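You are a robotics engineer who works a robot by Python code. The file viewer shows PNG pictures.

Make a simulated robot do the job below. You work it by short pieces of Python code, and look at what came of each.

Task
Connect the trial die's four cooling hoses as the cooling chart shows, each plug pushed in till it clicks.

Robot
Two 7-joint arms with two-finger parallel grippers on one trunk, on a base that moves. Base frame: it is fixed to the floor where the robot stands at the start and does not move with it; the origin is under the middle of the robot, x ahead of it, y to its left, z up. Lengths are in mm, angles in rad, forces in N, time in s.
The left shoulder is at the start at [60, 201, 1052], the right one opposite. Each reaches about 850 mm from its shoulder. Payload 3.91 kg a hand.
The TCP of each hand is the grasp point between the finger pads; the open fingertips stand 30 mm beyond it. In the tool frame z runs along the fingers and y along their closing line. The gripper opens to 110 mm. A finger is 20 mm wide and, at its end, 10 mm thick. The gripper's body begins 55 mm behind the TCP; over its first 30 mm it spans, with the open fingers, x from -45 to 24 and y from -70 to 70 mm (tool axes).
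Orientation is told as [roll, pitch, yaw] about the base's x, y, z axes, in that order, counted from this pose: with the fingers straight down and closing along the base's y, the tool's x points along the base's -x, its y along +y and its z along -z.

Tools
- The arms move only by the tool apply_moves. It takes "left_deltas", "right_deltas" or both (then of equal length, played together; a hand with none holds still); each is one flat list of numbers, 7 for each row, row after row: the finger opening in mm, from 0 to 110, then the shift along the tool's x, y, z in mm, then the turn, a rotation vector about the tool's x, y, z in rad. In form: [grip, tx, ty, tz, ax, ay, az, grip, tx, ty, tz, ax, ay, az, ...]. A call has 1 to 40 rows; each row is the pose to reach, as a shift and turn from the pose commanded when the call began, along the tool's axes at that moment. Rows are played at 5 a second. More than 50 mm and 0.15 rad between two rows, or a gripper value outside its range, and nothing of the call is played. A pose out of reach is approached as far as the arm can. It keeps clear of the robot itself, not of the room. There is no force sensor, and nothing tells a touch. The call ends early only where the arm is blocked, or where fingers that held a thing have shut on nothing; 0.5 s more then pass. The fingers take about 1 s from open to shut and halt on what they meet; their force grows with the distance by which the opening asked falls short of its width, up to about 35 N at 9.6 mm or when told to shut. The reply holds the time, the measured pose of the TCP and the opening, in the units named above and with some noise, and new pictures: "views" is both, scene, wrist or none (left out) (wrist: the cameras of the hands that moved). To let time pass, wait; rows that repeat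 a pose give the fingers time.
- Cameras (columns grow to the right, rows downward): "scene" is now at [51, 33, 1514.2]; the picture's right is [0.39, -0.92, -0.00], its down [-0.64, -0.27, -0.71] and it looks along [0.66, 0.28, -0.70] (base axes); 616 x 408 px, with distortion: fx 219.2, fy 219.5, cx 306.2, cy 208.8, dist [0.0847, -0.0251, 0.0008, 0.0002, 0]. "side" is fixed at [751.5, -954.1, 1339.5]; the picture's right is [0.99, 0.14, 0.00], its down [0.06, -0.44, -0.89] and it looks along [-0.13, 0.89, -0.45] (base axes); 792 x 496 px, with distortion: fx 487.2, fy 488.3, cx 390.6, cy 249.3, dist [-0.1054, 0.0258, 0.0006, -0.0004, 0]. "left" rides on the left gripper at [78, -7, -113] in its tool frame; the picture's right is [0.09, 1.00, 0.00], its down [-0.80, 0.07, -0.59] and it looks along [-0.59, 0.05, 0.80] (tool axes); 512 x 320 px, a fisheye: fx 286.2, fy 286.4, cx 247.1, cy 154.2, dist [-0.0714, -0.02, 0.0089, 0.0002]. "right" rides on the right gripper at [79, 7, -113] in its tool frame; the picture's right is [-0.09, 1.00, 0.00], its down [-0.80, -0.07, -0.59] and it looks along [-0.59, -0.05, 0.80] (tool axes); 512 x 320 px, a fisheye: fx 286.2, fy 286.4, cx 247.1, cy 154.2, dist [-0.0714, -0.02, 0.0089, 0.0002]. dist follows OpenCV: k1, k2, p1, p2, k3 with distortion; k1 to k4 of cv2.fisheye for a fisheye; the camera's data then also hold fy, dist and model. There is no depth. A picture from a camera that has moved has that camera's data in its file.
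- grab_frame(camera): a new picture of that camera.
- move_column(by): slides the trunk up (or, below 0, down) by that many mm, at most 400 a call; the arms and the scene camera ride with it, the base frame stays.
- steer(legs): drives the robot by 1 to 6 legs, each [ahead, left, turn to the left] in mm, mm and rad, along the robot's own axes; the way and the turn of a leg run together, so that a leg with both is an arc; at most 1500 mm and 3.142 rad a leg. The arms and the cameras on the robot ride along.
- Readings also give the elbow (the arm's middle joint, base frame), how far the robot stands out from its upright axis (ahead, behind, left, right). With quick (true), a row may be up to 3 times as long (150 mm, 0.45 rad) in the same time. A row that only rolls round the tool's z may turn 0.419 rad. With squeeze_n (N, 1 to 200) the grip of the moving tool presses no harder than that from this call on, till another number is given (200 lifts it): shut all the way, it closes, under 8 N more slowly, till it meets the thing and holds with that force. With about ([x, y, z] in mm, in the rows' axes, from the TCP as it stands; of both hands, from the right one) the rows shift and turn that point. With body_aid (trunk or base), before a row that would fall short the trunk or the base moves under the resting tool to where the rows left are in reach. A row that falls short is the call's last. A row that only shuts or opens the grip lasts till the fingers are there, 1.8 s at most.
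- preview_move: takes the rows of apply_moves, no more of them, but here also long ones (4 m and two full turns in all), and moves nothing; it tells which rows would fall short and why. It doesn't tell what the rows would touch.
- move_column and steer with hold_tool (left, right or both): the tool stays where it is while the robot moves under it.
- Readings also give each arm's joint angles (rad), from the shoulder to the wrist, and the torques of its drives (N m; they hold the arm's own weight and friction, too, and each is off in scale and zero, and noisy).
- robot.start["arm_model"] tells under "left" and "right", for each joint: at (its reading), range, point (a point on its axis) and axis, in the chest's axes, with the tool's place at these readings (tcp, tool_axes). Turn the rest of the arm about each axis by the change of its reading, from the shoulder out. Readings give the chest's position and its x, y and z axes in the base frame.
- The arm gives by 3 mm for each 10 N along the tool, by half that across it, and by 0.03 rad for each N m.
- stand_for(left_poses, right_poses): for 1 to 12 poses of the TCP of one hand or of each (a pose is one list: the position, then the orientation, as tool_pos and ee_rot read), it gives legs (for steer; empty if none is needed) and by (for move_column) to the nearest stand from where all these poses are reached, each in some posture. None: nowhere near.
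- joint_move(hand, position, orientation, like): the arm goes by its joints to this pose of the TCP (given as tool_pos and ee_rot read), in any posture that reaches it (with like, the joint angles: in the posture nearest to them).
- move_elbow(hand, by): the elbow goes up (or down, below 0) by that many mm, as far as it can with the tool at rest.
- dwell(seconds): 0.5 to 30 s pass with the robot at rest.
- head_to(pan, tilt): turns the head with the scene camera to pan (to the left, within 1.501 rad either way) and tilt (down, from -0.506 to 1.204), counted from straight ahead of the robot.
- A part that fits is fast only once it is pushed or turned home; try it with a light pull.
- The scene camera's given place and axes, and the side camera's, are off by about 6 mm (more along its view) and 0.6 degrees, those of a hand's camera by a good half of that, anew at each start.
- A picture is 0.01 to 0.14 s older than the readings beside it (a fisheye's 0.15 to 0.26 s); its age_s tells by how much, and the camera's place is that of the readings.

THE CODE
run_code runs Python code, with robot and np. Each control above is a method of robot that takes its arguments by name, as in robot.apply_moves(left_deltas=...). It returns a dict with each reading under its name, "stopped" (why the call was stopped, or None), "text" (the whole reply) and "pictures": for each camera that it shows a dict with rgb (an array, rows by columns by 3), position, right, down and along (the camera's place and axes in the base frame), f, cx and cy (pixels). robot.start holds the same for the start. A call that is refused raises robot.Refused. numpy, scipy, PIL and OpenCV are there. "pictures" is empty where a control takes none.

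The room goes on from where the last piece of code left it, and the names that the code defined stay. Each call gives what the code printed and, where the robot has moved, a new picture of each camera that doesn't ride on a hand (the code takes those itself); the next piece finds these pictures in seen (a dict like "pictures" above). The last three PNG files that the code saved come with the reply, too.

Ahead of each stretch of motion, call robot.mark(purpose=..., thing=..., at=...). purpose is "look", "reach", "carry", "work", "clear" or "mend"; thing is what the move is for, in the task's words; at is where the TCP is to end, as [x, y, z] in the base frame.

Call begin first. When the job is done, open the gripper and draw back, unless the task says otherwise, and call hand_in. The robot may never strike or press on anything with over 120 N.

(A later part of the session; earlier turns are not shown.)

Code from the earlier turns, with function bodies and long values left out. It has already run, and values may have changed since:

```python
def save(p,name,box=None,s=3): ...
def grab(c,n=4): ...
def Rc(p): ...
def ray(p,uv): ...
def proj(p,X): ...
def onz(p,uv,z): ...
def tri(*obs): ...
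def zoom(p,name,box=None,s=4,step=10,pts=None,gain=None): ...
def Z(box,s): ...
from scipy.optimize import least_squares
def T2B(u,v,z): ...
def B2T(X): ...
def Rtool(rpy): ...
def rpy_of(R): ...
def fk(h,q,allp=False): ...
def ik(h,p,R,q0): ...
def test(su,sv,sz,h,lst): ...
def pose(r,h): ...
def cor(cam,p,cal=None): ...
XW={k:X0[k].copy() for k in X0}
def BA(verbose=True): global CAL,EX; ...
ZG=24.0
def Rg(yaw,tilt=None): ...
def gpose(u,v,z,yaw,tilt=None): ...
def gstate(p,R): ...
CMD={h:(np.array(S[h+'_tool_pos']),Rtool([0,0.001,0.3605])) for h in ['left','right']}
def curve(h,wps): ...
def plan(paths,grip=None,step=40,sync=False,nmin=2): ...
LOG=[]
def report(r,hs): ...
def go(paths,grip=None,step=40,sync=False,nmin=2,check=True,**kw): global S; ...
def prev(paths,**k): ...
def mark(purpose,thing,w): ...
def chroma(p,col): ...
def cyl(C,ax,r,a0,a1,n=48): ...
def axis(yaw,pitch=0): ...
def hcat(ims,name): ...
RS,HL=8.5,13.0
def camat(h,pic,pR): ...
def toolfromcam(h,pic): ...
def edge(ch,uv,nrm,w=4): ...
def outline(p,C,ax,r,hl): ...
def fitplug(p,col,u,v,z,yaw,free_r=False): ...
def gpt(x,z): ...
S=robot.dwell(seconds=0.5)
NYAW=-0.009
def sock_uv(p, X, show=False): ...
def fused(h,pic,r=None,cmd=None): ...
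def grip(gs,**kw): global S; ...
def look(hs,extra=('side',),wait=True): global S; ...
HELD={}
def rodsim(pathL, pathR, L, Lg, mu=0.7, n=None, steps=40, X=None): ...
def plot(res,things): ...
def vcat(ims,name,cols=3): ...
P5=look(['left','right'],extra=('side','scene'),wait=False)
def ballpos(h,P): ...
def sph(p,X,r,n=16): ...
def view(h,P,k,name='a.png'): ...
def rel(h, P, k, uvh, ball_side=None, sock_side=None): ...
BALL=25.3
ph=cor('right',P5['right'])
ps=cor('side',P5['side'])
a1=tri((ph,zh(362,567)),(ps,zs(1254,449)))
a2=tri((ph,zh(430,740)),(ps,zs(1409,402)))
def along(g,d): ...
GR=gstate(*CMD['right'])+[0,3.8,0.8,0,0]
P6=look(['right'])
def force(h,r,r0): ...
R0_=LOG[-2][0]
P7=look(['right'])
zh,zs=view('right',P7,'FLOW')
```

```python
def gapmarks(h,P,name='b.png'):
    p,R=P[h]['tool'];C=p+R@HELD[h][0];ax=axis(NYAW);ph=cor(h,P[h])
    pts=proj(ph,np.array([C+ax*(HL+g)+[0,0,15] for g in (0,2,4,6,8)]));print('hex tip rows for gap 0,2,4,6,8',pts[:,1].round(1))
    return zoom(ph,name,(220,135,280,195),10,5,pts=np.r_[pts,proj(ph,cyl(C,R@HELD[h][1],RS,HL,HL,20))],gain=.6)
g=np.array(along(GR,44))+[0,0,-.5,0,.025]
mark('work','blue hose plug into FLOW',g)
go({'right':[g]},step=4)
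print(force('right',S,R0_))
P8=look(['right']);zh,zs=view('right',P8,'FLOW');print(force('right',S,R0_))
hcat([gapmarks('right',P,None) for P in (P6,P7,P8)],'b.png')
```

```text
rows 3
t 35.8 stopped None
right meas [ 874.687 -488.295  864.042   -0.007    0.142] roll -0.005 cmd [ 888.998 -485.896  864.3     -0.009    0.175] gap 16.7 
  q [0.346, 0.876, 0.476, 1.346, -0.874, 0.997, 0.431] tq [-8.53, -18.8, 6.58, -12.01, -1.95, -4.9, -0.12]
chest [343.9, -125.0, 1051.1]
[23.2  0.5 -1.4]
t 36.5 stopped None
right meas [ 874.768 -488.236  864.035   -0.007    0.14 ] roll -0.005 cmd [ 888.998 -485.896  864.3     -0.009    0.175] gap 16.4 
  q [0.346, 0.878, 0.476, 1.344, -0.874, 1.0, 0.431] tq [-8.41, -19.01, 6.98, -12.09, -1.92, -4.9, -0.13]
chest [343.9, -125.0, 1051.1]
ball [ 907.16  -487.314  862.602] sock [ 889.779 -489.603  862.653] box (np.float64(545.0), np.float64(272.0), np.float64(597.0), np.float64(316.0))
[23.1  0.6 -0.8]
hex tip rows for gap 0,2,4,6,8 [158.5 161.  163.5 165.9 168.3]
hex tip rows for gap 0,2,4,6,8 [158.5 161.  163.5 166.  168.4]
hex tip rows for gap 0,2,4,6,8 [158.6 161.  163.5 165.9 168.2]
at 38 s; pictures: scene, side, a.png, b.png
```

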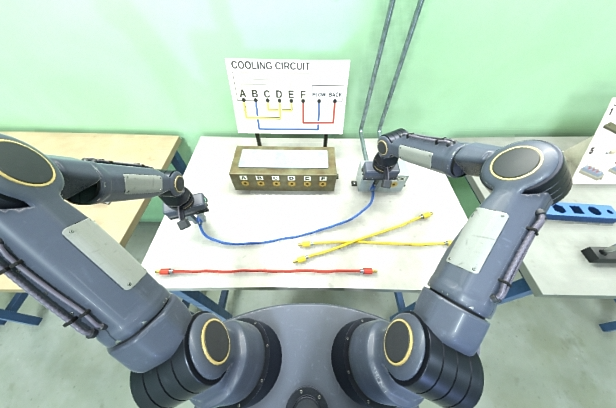

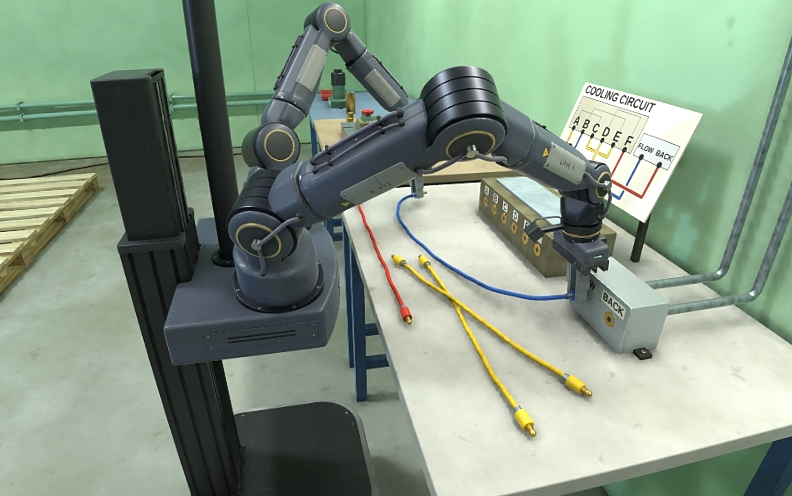

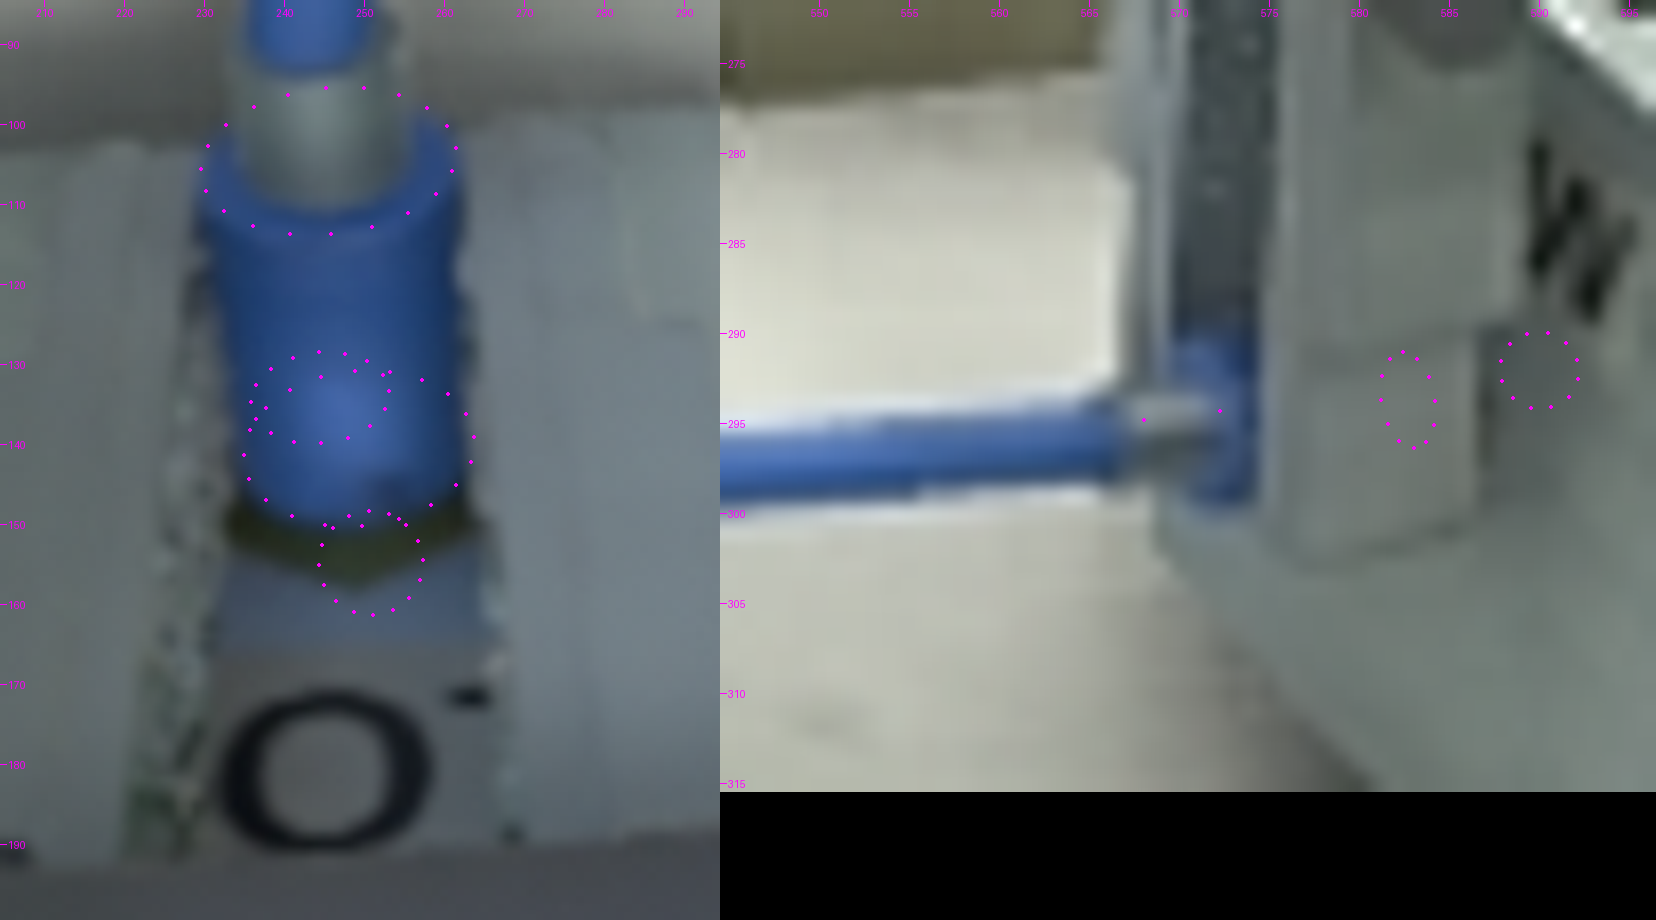

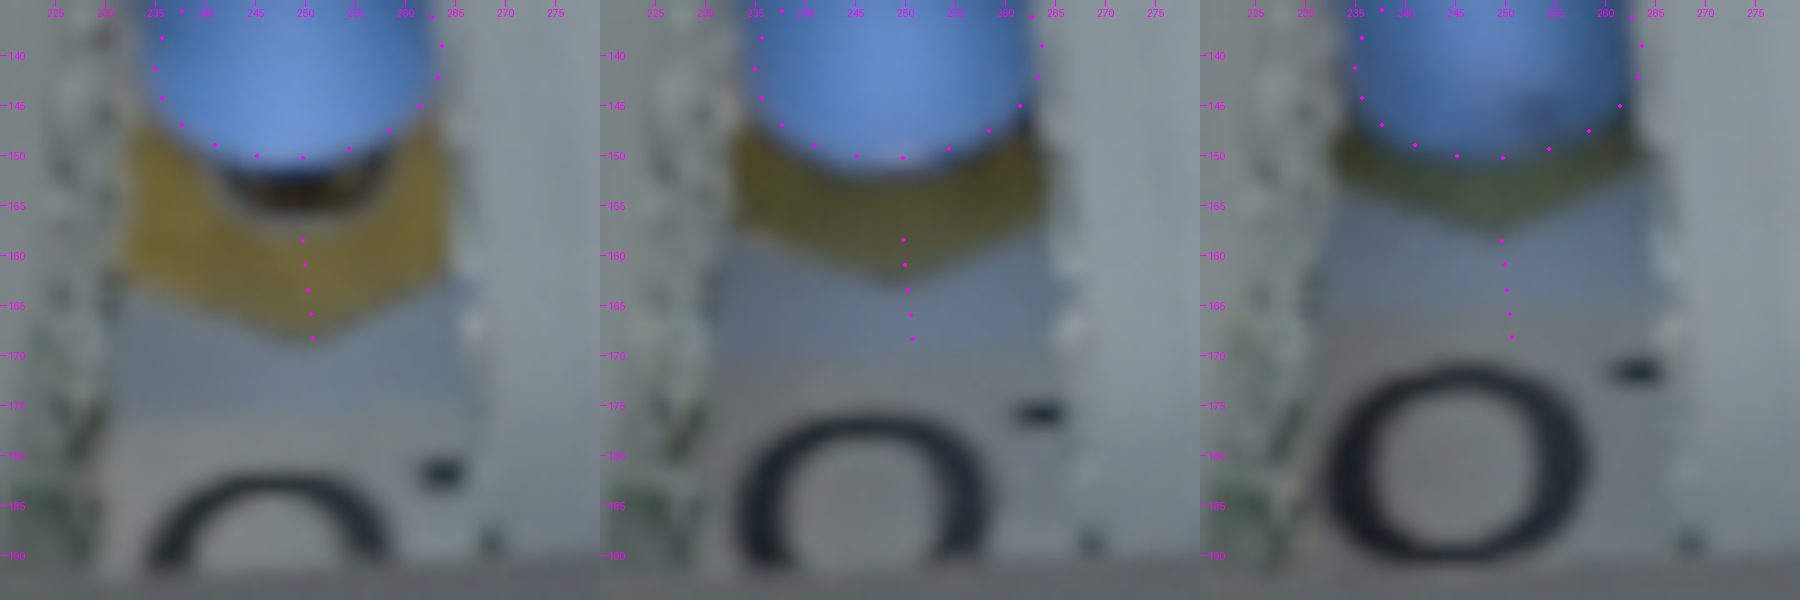

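```python
g=np.array(along(GR,28))+[0,0,-.7,0,-.008]
mark('work','blue hose plug in FLOW, light pull',g)
go({'right':[g]},step=7)
print(force('right',S,R0_))
P9=look(['right']);print(force('right',S,R0_))
hcat([gapmarks('right',P,None) for P in (P7,P8,P9)],'b.png')
```

```text
rows 3
t 39.6 stopped None
right meas [ 874.704 -488.098  863.677   -0.012    0.152] roll 0.005 cmd [ 872.999 -485.752  864.1     -0.009    0.142] gap 16.4 
  q [0.353, 0.857, 0.473, 1.377, -0.874, 0.97, 0.445] tq [-4.87, -15.91, 3.82, -1.52, 0.51, 1.09, -0.1]
chest [347.9, -124.2, 1052.6]
[-6.3  1.1 -0.6]
t 40.2 stopped None
right meas [ 874.671 -488.134  863.592   -0.012    0.156] roll 0.006 cmd [ 872.999 -485.752  864.1     -0.009    0.142] gap 16.4 
  q [0.354, 0.855, 0.475, 1.381, -0.874, 0.965, 0.445] tq [-4.44, -16.6, 3.47, -1.16, 0.54, 1.63, -0.06]
chest [347.8, -124.2, 1052.6]
[-8.8  0.2  1. ]
hex tip rows for gap 0,2,4,6,8 [158.5 161.  163.5 166.  168.4]
hex tip rows for gap 0,2,4,6,8 [158.6 161.  163.5 165.9 168.2]
hex tip rows for gap 0,2,4,6,8 [158.5 161.  163.5 165.9 168.2]
at 42 s; pictures: scene, side, b.png
```

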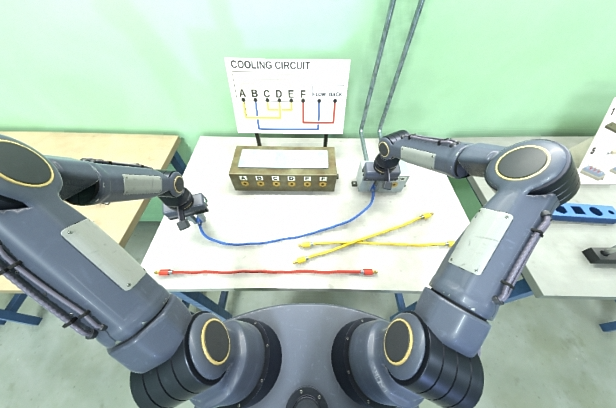

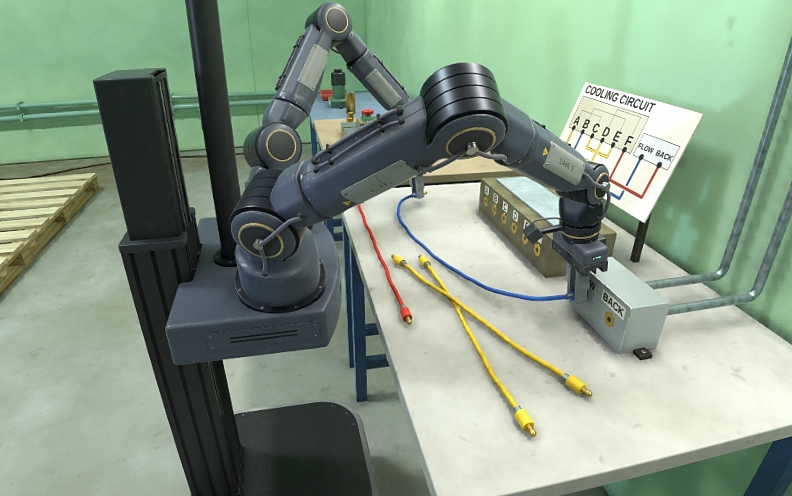

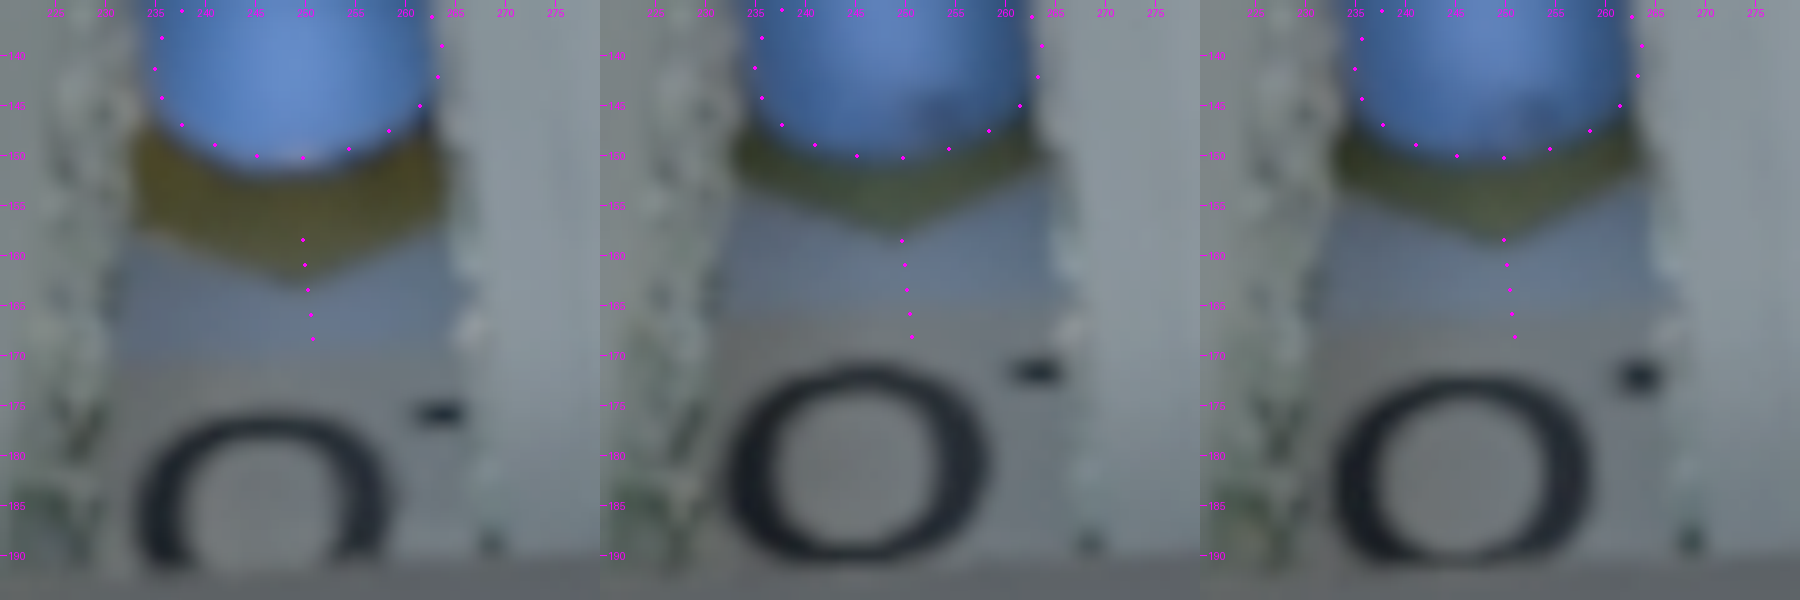

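```python
Pn={c_:grab(c_,2) for c_ in ['scene','side']}
pL=[(772,202,829,1.57),(755,196,843,1.45),(722,182,847,1.1),(731,158,848,.7),(740,135,848,.3),(740,135,848,.3)]
pR=[(776,-555,829,-1.57),(780,-548,850,-1.4),(795,-530,865,-.9),(820,-505,868,-.4),(843,-490,863,0),(875,-489,863,0)]
SIM={};ims=[];ims2=[]
TH_=[('y1L','y1R','orange'),('y2L','y2R','orange'),('redL','redR','red')]
XW['y2L']=onz(cor('scene',P5['scene']),Z((145,145),5)(803,497),827.4);print(B2T(XW['y2L']))
for Lg in (130,170,230):
    res=rodsim(pL,pR,715,Lg);X=res[-1][0];SIM[Lg]=X
    ims.append(zoom(Pn['scene'],None,(190,180,390,266),3,20,pts=proj(cor('scene',Pn['scene']),np.array([T2B(*x) for x in X]))).resize((600,260)))
    ims2.append(zoom(Pn['side'],None,(330,185,630,315),2,20,pts=proj(cor('side',Pn['side']),np.array([T2B(*x) for x in X]))))
ims+=ims2
for pl in ([(740,135,848,.3),(800,90,855,0),(840,20,862,-.2),(848,-61,863,0),(878,-61,863,0)],[(740,135,848,.3),(765,160,846,.8),(785,178,840,1.3),(790,180,828,1.4)]):
    for Lg in SIM:
        res=rodsim(pl,[pR[-1]]*2,715,Lg,X=SIM[Lg].copy());ims.append(plot(res,TH_));print(Lg,min(r[0][:,0].min() for r in res),res[-1][0][:,0].min(),max(r[1] for r in res))
vcat(ims,'a.png')
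```

```text
[ 653.199 -235.341  827.4  ]
130 615.5098480386577 618.6806810660727 52.74308572423081
170 608.7025798082086 613.3557701695931 559.7282550089204
230 606.1356665686657 618.1123569157139 932.8934764915075
130 668.3133785146621 725.0950992505564 84.41054066872766
170 643.6024144976099 708.6605327354954 559.7282550089204
230 642.6216338783161 712.3769442528117 947.4488062895716
at 43 s; pictures: a.png
```

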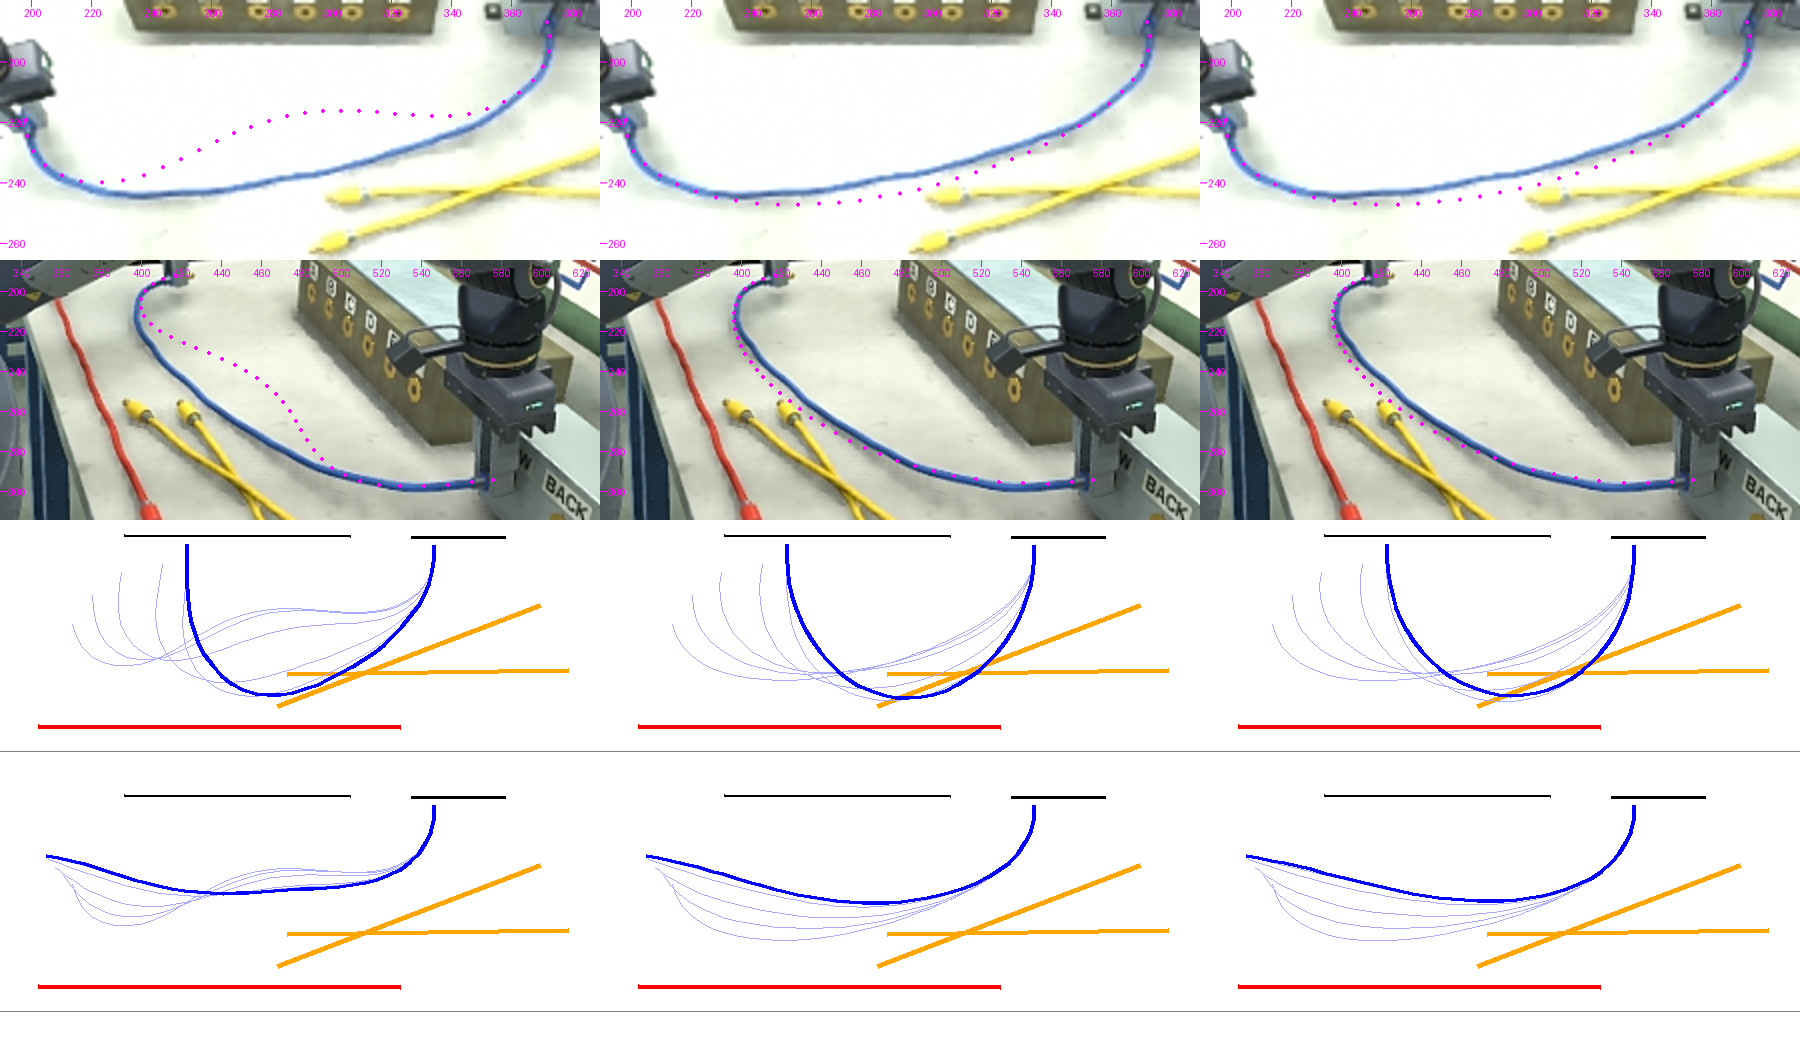

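```python
paths={'left':[(768,156,848,.75),(795,172,840,1.22),(800,174,828.6,1.3)],'right':[np.array(along(GR,31))+[0,0,-.7,0,0]]}
mark('mend','blue hose free plug, laid clear of the yellow plugs',paths['left'][-1])
go(paths,grip={'right':40},step=35)
mark('clear','blue hose',paths['left'][-1])
grip({'left':40})
P10=look(['left','right'],extra=('side','scene'))
hcat([zoom(P10[h],None,(150,20,350,200),4,20) for h in ['left','right']],'a.png')
zoom(P10['scene'],'b.png',(145,145,465,295),5,10,gain=1.4)
```

```text
rows 9
t 45.3 stopped None
left meas [799.83  173.971 830.073   1.299   0.151] roll -0.003 cmd [800.   174.   828.6    1.3    0.15] gap 16.4 
  q [0.192, 0.75, -0.243, 1.468, -0.41, 0.757, 1.21] tq [-5.24, -16.27, 1.2, -3.41, -0.23, -0.14, -0.02]
right meas [ 874.865 -488.902  863.949   -0.008    0.144] roll 0.003 cmd [ 875.999 -485.779  864.1     -0.009    0.15 ] gap 40.8 
  q [0.349, 0.86, 0.473, 1.367, -0.869, 0.984, 0.436] tq [-5.86, -16.56, 4.45, -4.67, -0.07, -0.12, -0.05]
chest [346.2, -124.3, 1050.7]
t 46.3 stopped None
left meas [799.116 174.183 827.966   1.299   0.149] roll -0.001 cmd [800.   174.   828.6    1.3    0.15] gap 40.4 
  q [0.194, 0.75, -0.243, 1.468, -0.41, 0.757, 1.21] tq [-6.18, -17.97, 1.32, -3.4, -0.19, -0.11, 0.0]
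chest [346.3, -124.1, 1050.6]
t 46.8 stopped None
left meas [799.338 174.207 828.166   1.299   0.149] roll -0.001 cmd [800.   174.   828.6    1.3    0.15] gap 40.4 
  q [0.192, 0.75, -0.243, 1.468, -0.41, 0.757, 1.21] tq [-6.07, -17.61, 1.36, -3.45, -0.18, -0.12, 0.01]
right meas [ 875.029 -488.75   863.849   -0.008    0.144] roll 0.003 cmd [ 875.999 -485.779  864.1     -0.009    0.15 ] gap 40.8 
  q [0.349, 0.86, 0.473, 1.367, -0.869, 0.984, 0.436] tq [-5.88, -17.01, 4.56, -4.09, -0.04, -0.09, -0.01]
chest [346.3, -124.1, 1050.6]
at 47 s; pictures: scene, side, a.png, b.png
```

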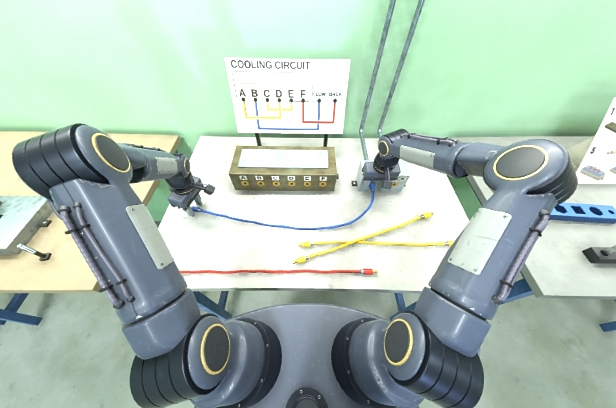

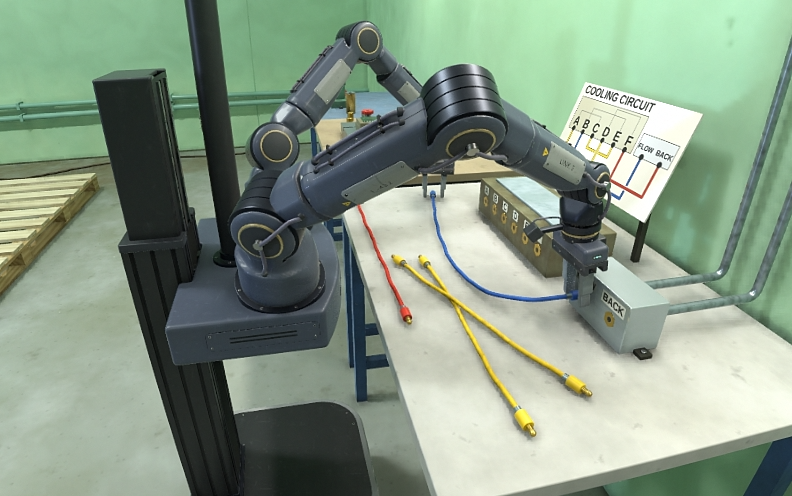

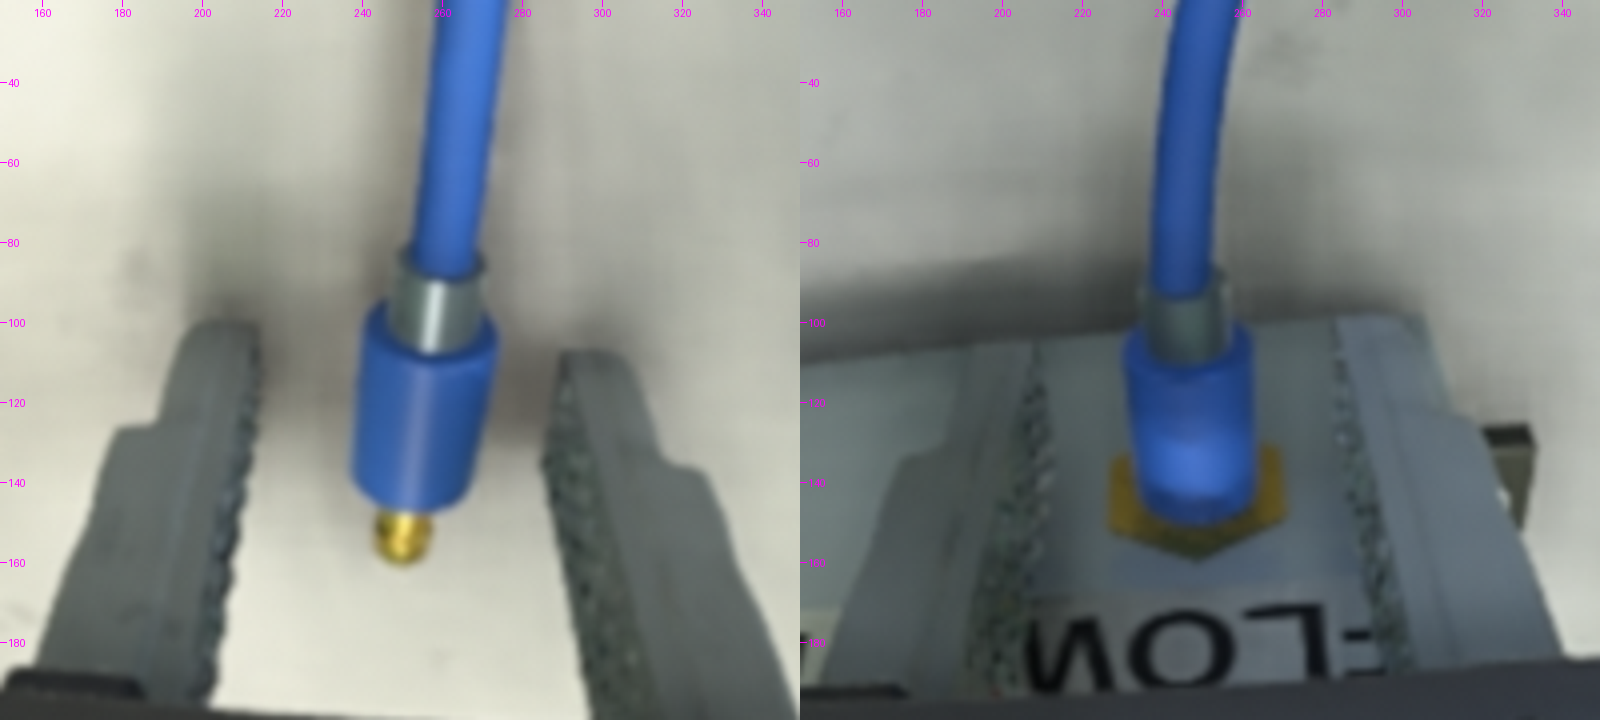

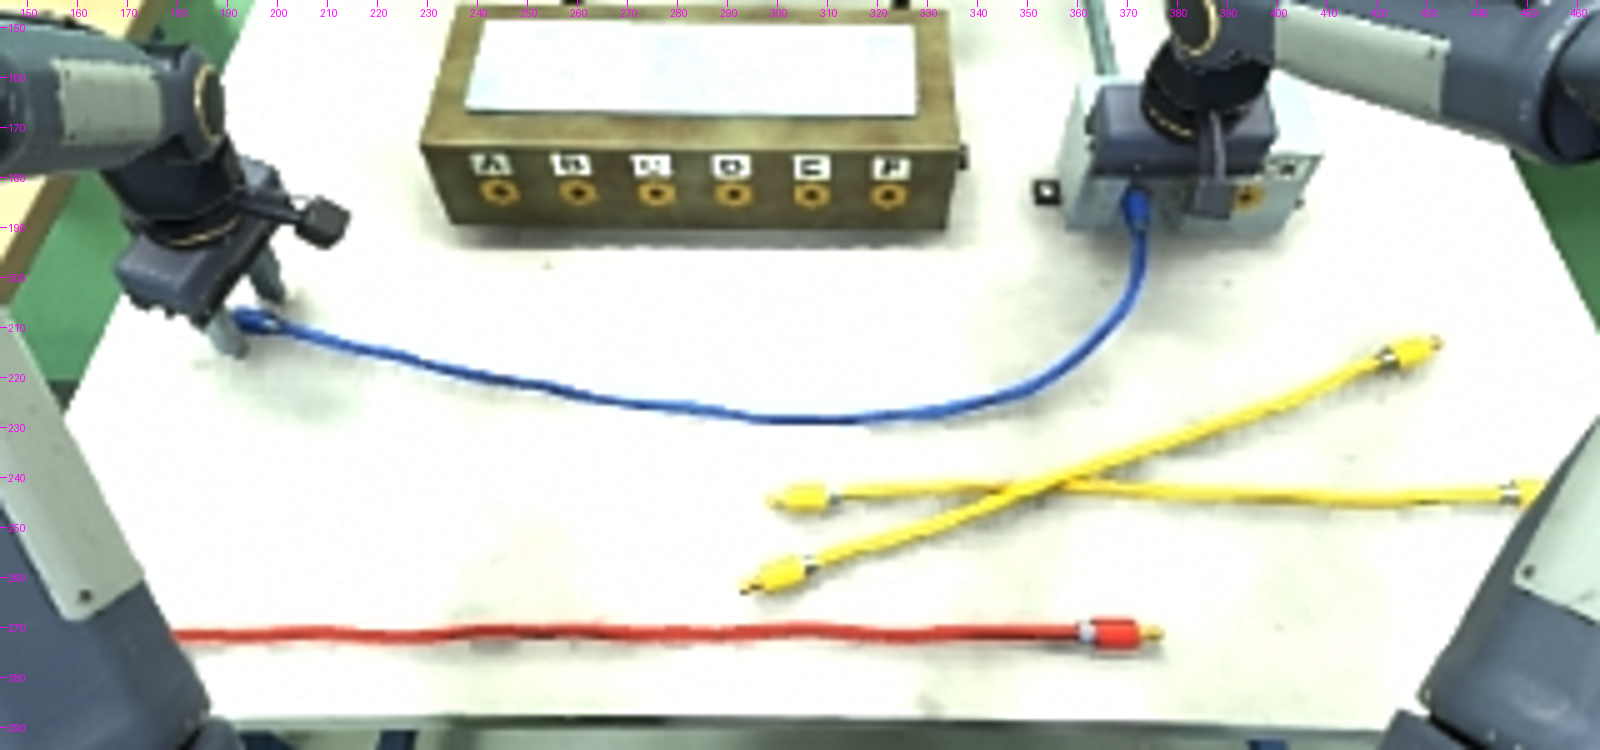

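```python
s=Z((145,145),5);ps=cor('scene',P10['scene'])
for k,xy in dict(y1L=(779,577),y1R=(1412,351)).items():
    XW[k]=onz(ps,s(*xy),827.4);print(k,B2T(XW[k]))
CMD['right']=(CMD['right'][0]+T2B(-1.5,-1.5,-.5),CMD['right'][1])
gL=B2T(XW['y1L']);gR=B2T(XW['y1R'])
paths={'left':[(797,168,868,1.3),(720,20,915,1.55),(615,-185,900,1.9),gpt([gL[0],gL[1],1.93],868)],
       'right':[(862,-488,905,NYAW),(825,-540,925,-.35),(778,-650,895,-1.1),gpt([gR[0],gR[1],-1.2],868)]}
out,_,n=plan(paths,grip={'left':30,'right':34});pv=robot.preview_move(**out)['text'];print(pv)
assert 'every row is in reach' in pv
mark('reach','upper yellow cooling hose plugs',paths['left'][-1])
go(paths,grip={'left':30,'right':34})
def measure(spec,name='a.png'):
    P=look(list(spec));ims=[];F={}
    for h,(col,u,v,yw) in spec.items():
        g=gstate(*P[h]['tool']);gc=gstate(*CMD[h])
        x,e,im=fitplug(cor(h,P[h]),col,u,v,827.4,yw);ims.append(im)
        F[h]=np.array([x[0]+gc[0]-g[0],x[1]+gc[1]-g[1],x[2]+gc[3]-g[3],gc[2]-g[2]]);print(h,'plug',x,round(e,2),'in cmd terms',F[h])
    hcat(ims,name);return P,F
P11,FIT=measure({'left':('y',gL[0],gL[1],1.93),'right':('y',gR[0],gR[1],-1.2)})
hcat([zoom(P11[h],None,(100,0,400,200),3,20) for h in ['left','right']],'b.png')
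```

```text
y1L [ 596.715 -220.004  827.4  ]
y1R [ 771.866 -675.053  827.4  ]
every row is in reach
rows 15
t 50.8 stopped None
left meas [ 595.913 -223.421  869.388    1.927    0.155] roll 0.003 cmd [ 597.594 -222.345  868.       1.93     0.15 ] gap 29.2 
  q [-0.946, 0.757, -0.319, 2.004, -0.18, 0.777, 2.759] tq [-3.45, -12.47, 0.62, -2.56, -0.14, 0.09, 0.0]
right meas [ 771.165 -672.881  869.259   -1.2      0.147] roll -0.005 cmd [ 770.96  -672.723  868.      -1.2      0.15 ] gap 33.3 
  q [0.55, 0.609, 0.227, 1.538, -0.744, 0.904, 1.258] tq [-4.62, -15.44, 3.1, -4.89, -0.1, 0.07, -0.02]
chest [346.6, -124.7, 1050.4]
t 51.3 stopped None
left meas [ 595.913 -223.421  869.388    1.927    0.155] roll 0.003 cmd [ 597.594 -222.345  868.       1.93     0.15 ] gap 29.2 
  q [-0.946, 0.756, -0.319, 2.004, -0.18, 0.777, 2.759] tq [-3.56, -12.12, 0.61, -2.57, -0.1, 0.12, -0.01]
right meas [ 771.165 -672.881  869.259   -1.2      0.147] roll -0.005 cmd [ 770.96  -672.723  868.      -1.2      0.15 ] gap 33.3 
  q [0.55, 0.609, 0.227, 1.538, -0.744, 0.904, 1.258] tq [-4.41, -15.94, 2.95, -4.46, -0.07, -0.04, -0.01]
chest [346.6, -124.7, 1050.4]
left plug [ 598.143 -220.109    1.942    8.529] 0.14 in cmd terms [ 598.807 -218.846    1.944   -0.754]
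right plug [ 769.866 -671.22    -1.209    8.604] 0.19 in cmd terms [ 769.73  -670.93    -1.21    -0.851]
at 51 s; pictures: scene, side, a.png, b.png
```

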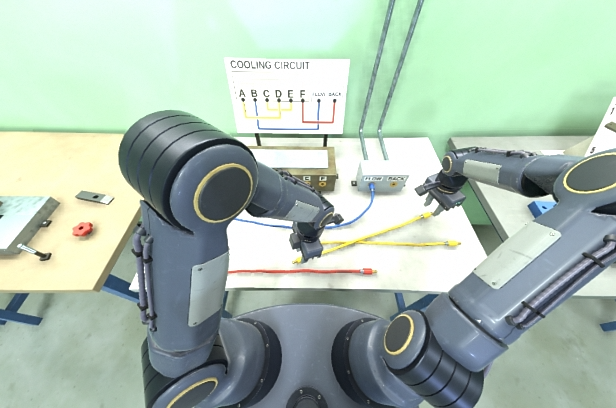

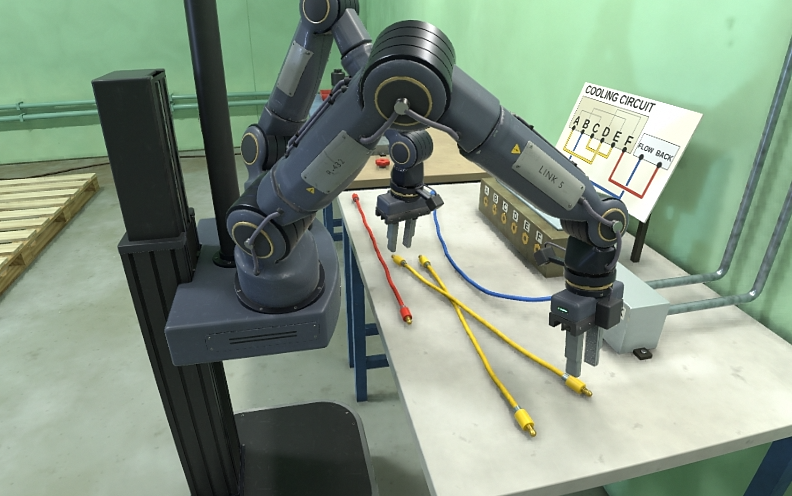

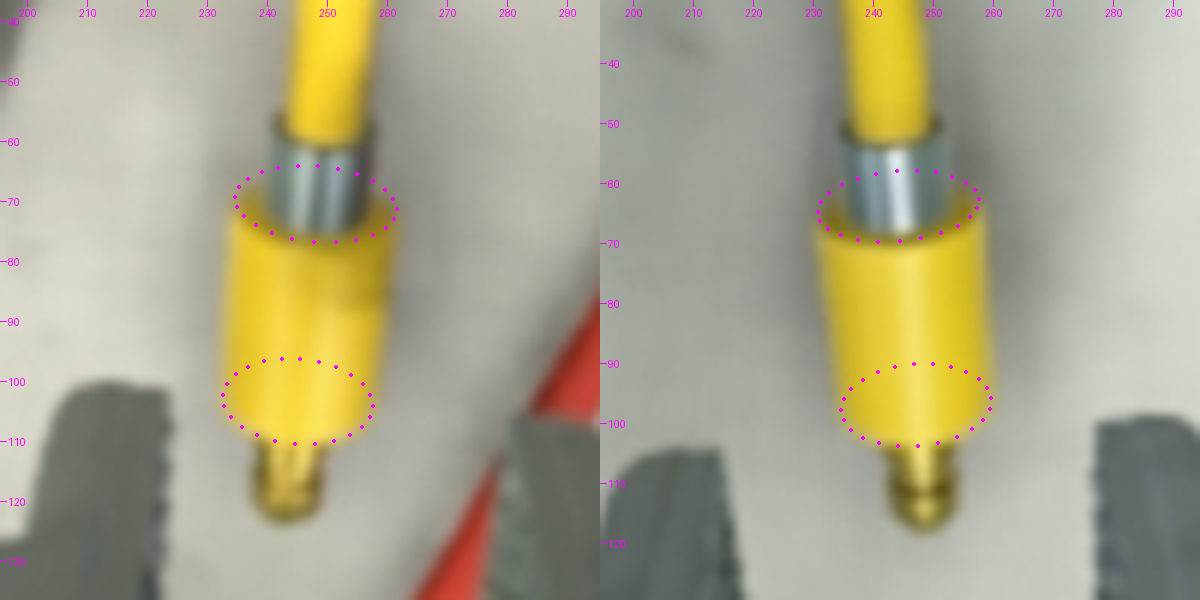

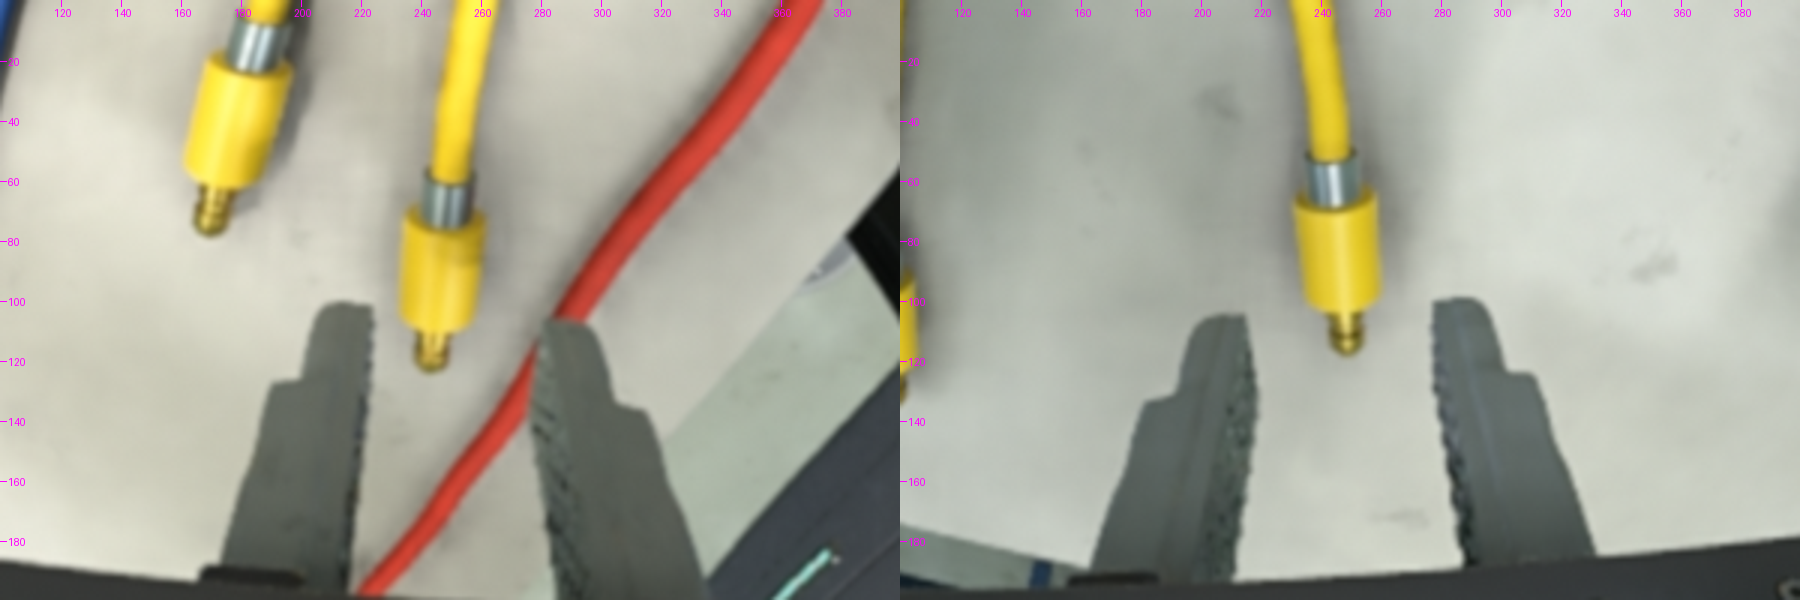

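```python
BACKOFF=3.0
def fitheld(h,P,col,z=827.4):
    # sleeve on the pads' centre plane, at the bench's height; only its place along its axis is fitted, from its front edge
    p,R=P[h]['tool'];ph=cor(h,P[h]);ch=chroma(ph,col);g=gstate(p,R);ax=axis(g[3]);C0=T2B(g[0],g[1],z);d=2.5
    for w in (6,3,3):
        X,N=outline(ph,C0+d*ax,ax,RS,HL);X,N=X[15:-1],N[15:-1];U=proj(ph,X);n=proj(ph,X+.1*N)-U;n/=np.linalg.norm(n,axis=1)[:,None]
        E=np.array([edge(ch,a_,b_,w)[0] for a_,b_ in zip(U,n)]);d+=np.median(((E-U)*n).sum(1)/((proj(ph,X+ax)-U)*n).sum(1))
    C=C0+d*ax;HELD[h]=(R.T@(C-p)*[1,0,1],R.T@ax*[1,0,1]);print(h,'held',g,round(d,1),HELD[h])
    return zoom(ph,None,(200,75,300,175),6,10,pts=proj(ph,np.r_[cyl(C,ax,RS,-HL,HL,20),sph(ph,C+BALL*ax,4)]))
def pick(FIT,col,thing,op=28):
    paths={h:[gpt(FIT[h],846),gpt(FIT[h],828.7+FIT[h][3])] for h in FIT}
    mark('reach',thing,list(paths.values())[0][-1])
    go(paths,grip={h:op for h in FIT},step=16)
    grip({h:0 for h in FIT})
    P=look(list(FIT),wait=False);hcat([fitheld(h,P,col) for h in FIT],'a.png');return P
P12=pick(FIT,'y','upper yellow cooling hose plugs',26)
```

```text
rows 3
t 52.4 stopped None
left meas [ 599.209 -221.741  828.27     1.946    0.15 ] roll -0.001 cmd [ 599.901 -221.639  827.946    1.944    0.15 ] gap 25.6 
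  q [-0.946, 0.873, -0.363, 2.016, -0.117, 0.642, 2.717] tq [-4.19, -13.53, 0.47, -1.81, -0.15, 0.04, 0.02]
right meas [ 769.846 -666.365  828.962   -1.209    0.148] roll 0.0 cmd [ 768.671 -668.123  827.849   -1.21     0.15 ] gap 25.8 
  q [0.539, 0.677, 0.187, 1.571, -0.791, 0.805, 1.328] tq [-4.52, -15.98, 2.93, -3.87, -0.13, -0.09, -0.07]
chest [346.6, -124.7, 1050.7]
t 53.1 stopped None
left meas [ 598.852 -221.463  828.077    1.946    0.152] roll -0.001 cmd [ 599.901 -221.639  827.946    1.944    0.15 ] gap 16.9 
  q [-0.946, 0.873, -0.363, 2.018, -0.117, 0.642, 2.717] tq [-3.84, -13.43, 0.3, -1.85, -0.1, 0.13, -0.01]
right meas [ 769.13  -666.946  828.655   -1.209    0.146] roll -0.002 cmd [ 768.671 -668.123  827.849   -1.21     0.15 ] gap 16.4 
  q [0.541, 0.679, 0.187, 1.569, -0.789, 0.806, 1.325] tq [-4.66, -16.16, 2.83, -3.94, -0.04, 0.04, 0.02]
chest [346.7, -124.7, 1050.7]
left held [ 599.721 -221.828  828.091    1.946    0.151] 1.7 (array([-1.532, -0.   , 24.933]), array([-0.989, -0.   ,  0.151]))
right held [ 768.667 -667.551  828.083   -1.209    0.148] 3.7 (array([-3.547,  0.   , 25.22 ]), array([-0.989,  0.   ,  0.148]))
at 53 s; pictures: scene, side, a.png
```

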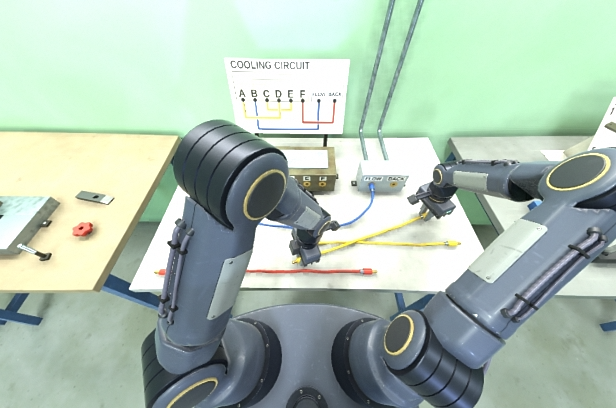

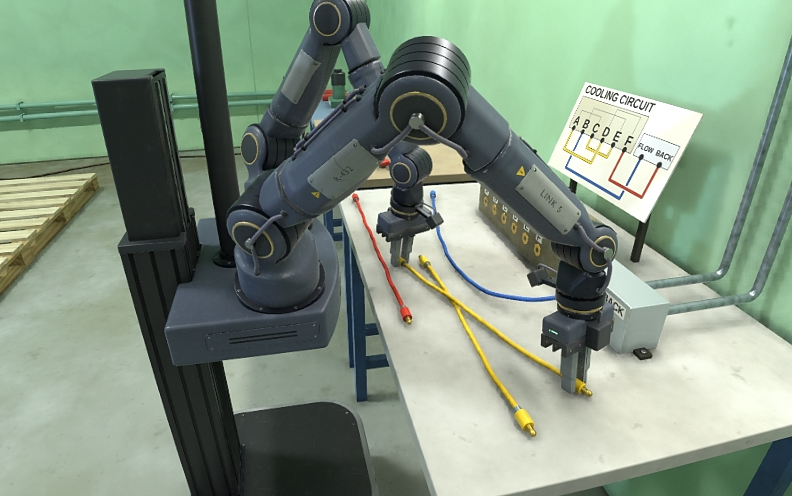

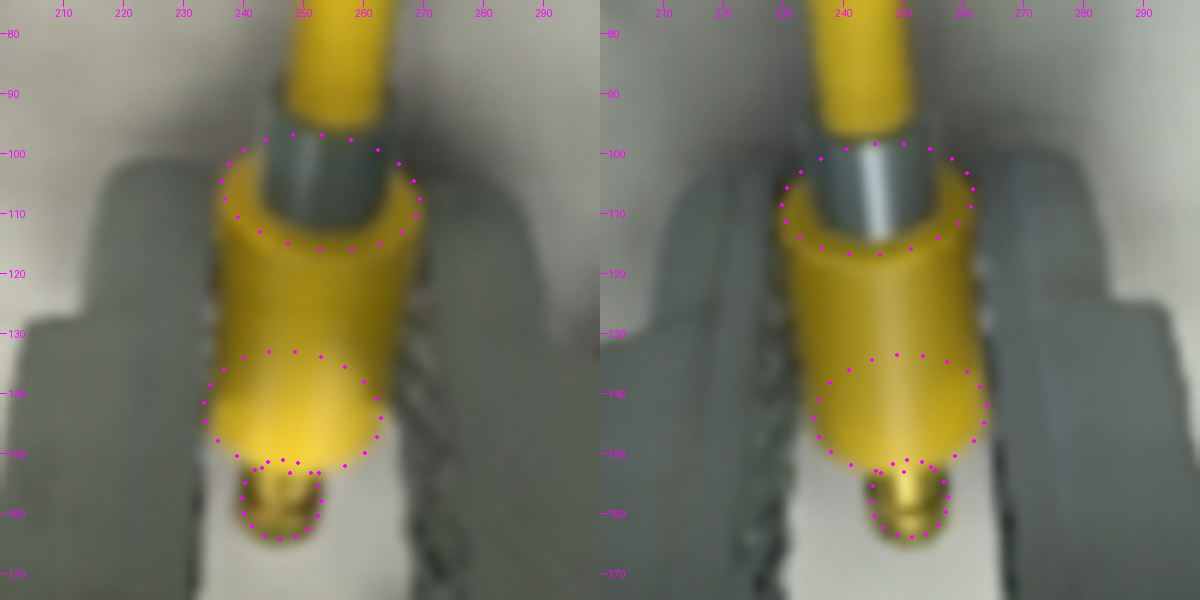

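```python
def pre(h,k,d=20):
    R=Rg(NYAW);off=B2T(R@(HELD[h][0]+BALL*HELD[h][1]-[0,0,ZG]));X=B2T(XW[k]-d*axis(NYAW))-off;return np.r_[X,NYAW]
def upath(gL,gR,Lf,zs,phis,ms,us=None):
    a0,b0=gstate(*CMD['left']),gstate(*CMD['right']);L=[];Rr=[];us=ms if us is None else us
    M0=(a0[:2]+b0[:2])/2;M1=(gL[:2]+gR[:2])/2
    hd=lambda a_,b_:np.arctan2(-(a_[0]-b_[0]),a_[1]-b_[1])
    p0,p1=hd(a0,b0),hd(gL,gR);c0=np.linalg.norm(a0[:2]-b0[:2]);c1=np.linalg.norm(gL[:2]-gR[:2]);e=(c0-Lf)/2
    for z,f,m,mu in zip(zs,phis,ms,us):
        phi=f*np.pi/2;cc=Lf*np.sinc(phi/np.pi)+2*e*np.cos(phi)-3;cc+=(c1-Lf*2/np.pi)*f**3
        M=M0+(M1-M0)*[mu,m];ps_=p0+(p1-p0)*m;dl=np.array([-np.sin(ps_),np.cos(ps_)])
        L.append((*(M+dl*cc/2),z,ps_+(a0[3]-p0)*(1-f)+(gL[3]-p1)*f));Rr.append((*(M-dl*cc/2),z,ps_+(b0[3]-p0)*(1-f)+(gR[3]-p1)*f))
    return {'left':L+[tuple(gL)],'right':Rr+[tuple(gR)]}
gL=pre('left','A');gR=pre('right','D')+[0,1,0,0]
paths=upath(gL,gR,438,[875,912,920,905,878],[.08,.28,.55,.82,.97],[.02,.2,.52,.84,.98],[.02,.15,.4,.72,.93])
for h in paths: print(np.array(paths[h]).round(2))
res=rodsim([gstate(*CMD['left'])[:4]]+paths['left'],[gstate(*CMD['right'])[:4]]+paths['right'],433,155)
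print([ (round(r[0][:,2].min()),round(r[0][:,0].min()),round(r[1])) for r in res[::3]]);plot(res,TH_[1:]).save('a.png')
out,_,n=plan(paths,sync=True,step=38);print(n,robot.preview_move(**out)['text'])
```

```text
[[ 605.61 -216.03  875.      1.81]
 [ 644.58 -155.96  912.      1.43]
 [ 717.05  -67.46  920.      0.88]
 [ 794.72   -7.62  905.      0.33]
 [ 835.52   -0.27  878.      0.05]
 [ 847.39   -1.15  863.38   -0.01]]
[[ 769.41 -659.55  875.     -1.09]
 [ 772.38 -592.    912.     -0.84]
 [ 780.57 -453.62  920.     -0.54]
 [ 806.15 -286.59  905.     -0.23]
 [ 833.1  -194.68  878.     -0.05]
 [ 843.81 -179.62  863.28   -0.01]]
[(823, 600, 67), (828, 601, 271), (845, 604, 121), (862, 614, 36), (877, 633, -1), (883, 639, -41), (883, 638, -85), (880, 635, -112), (870, 636, -114), (857, 640, -96), (841, 647, -70), (827, 655, -49), (823, 659, -35), (823, 661, -13)]
17 every row is in reach
at 53 s; pictures: scene, side, a.png
```

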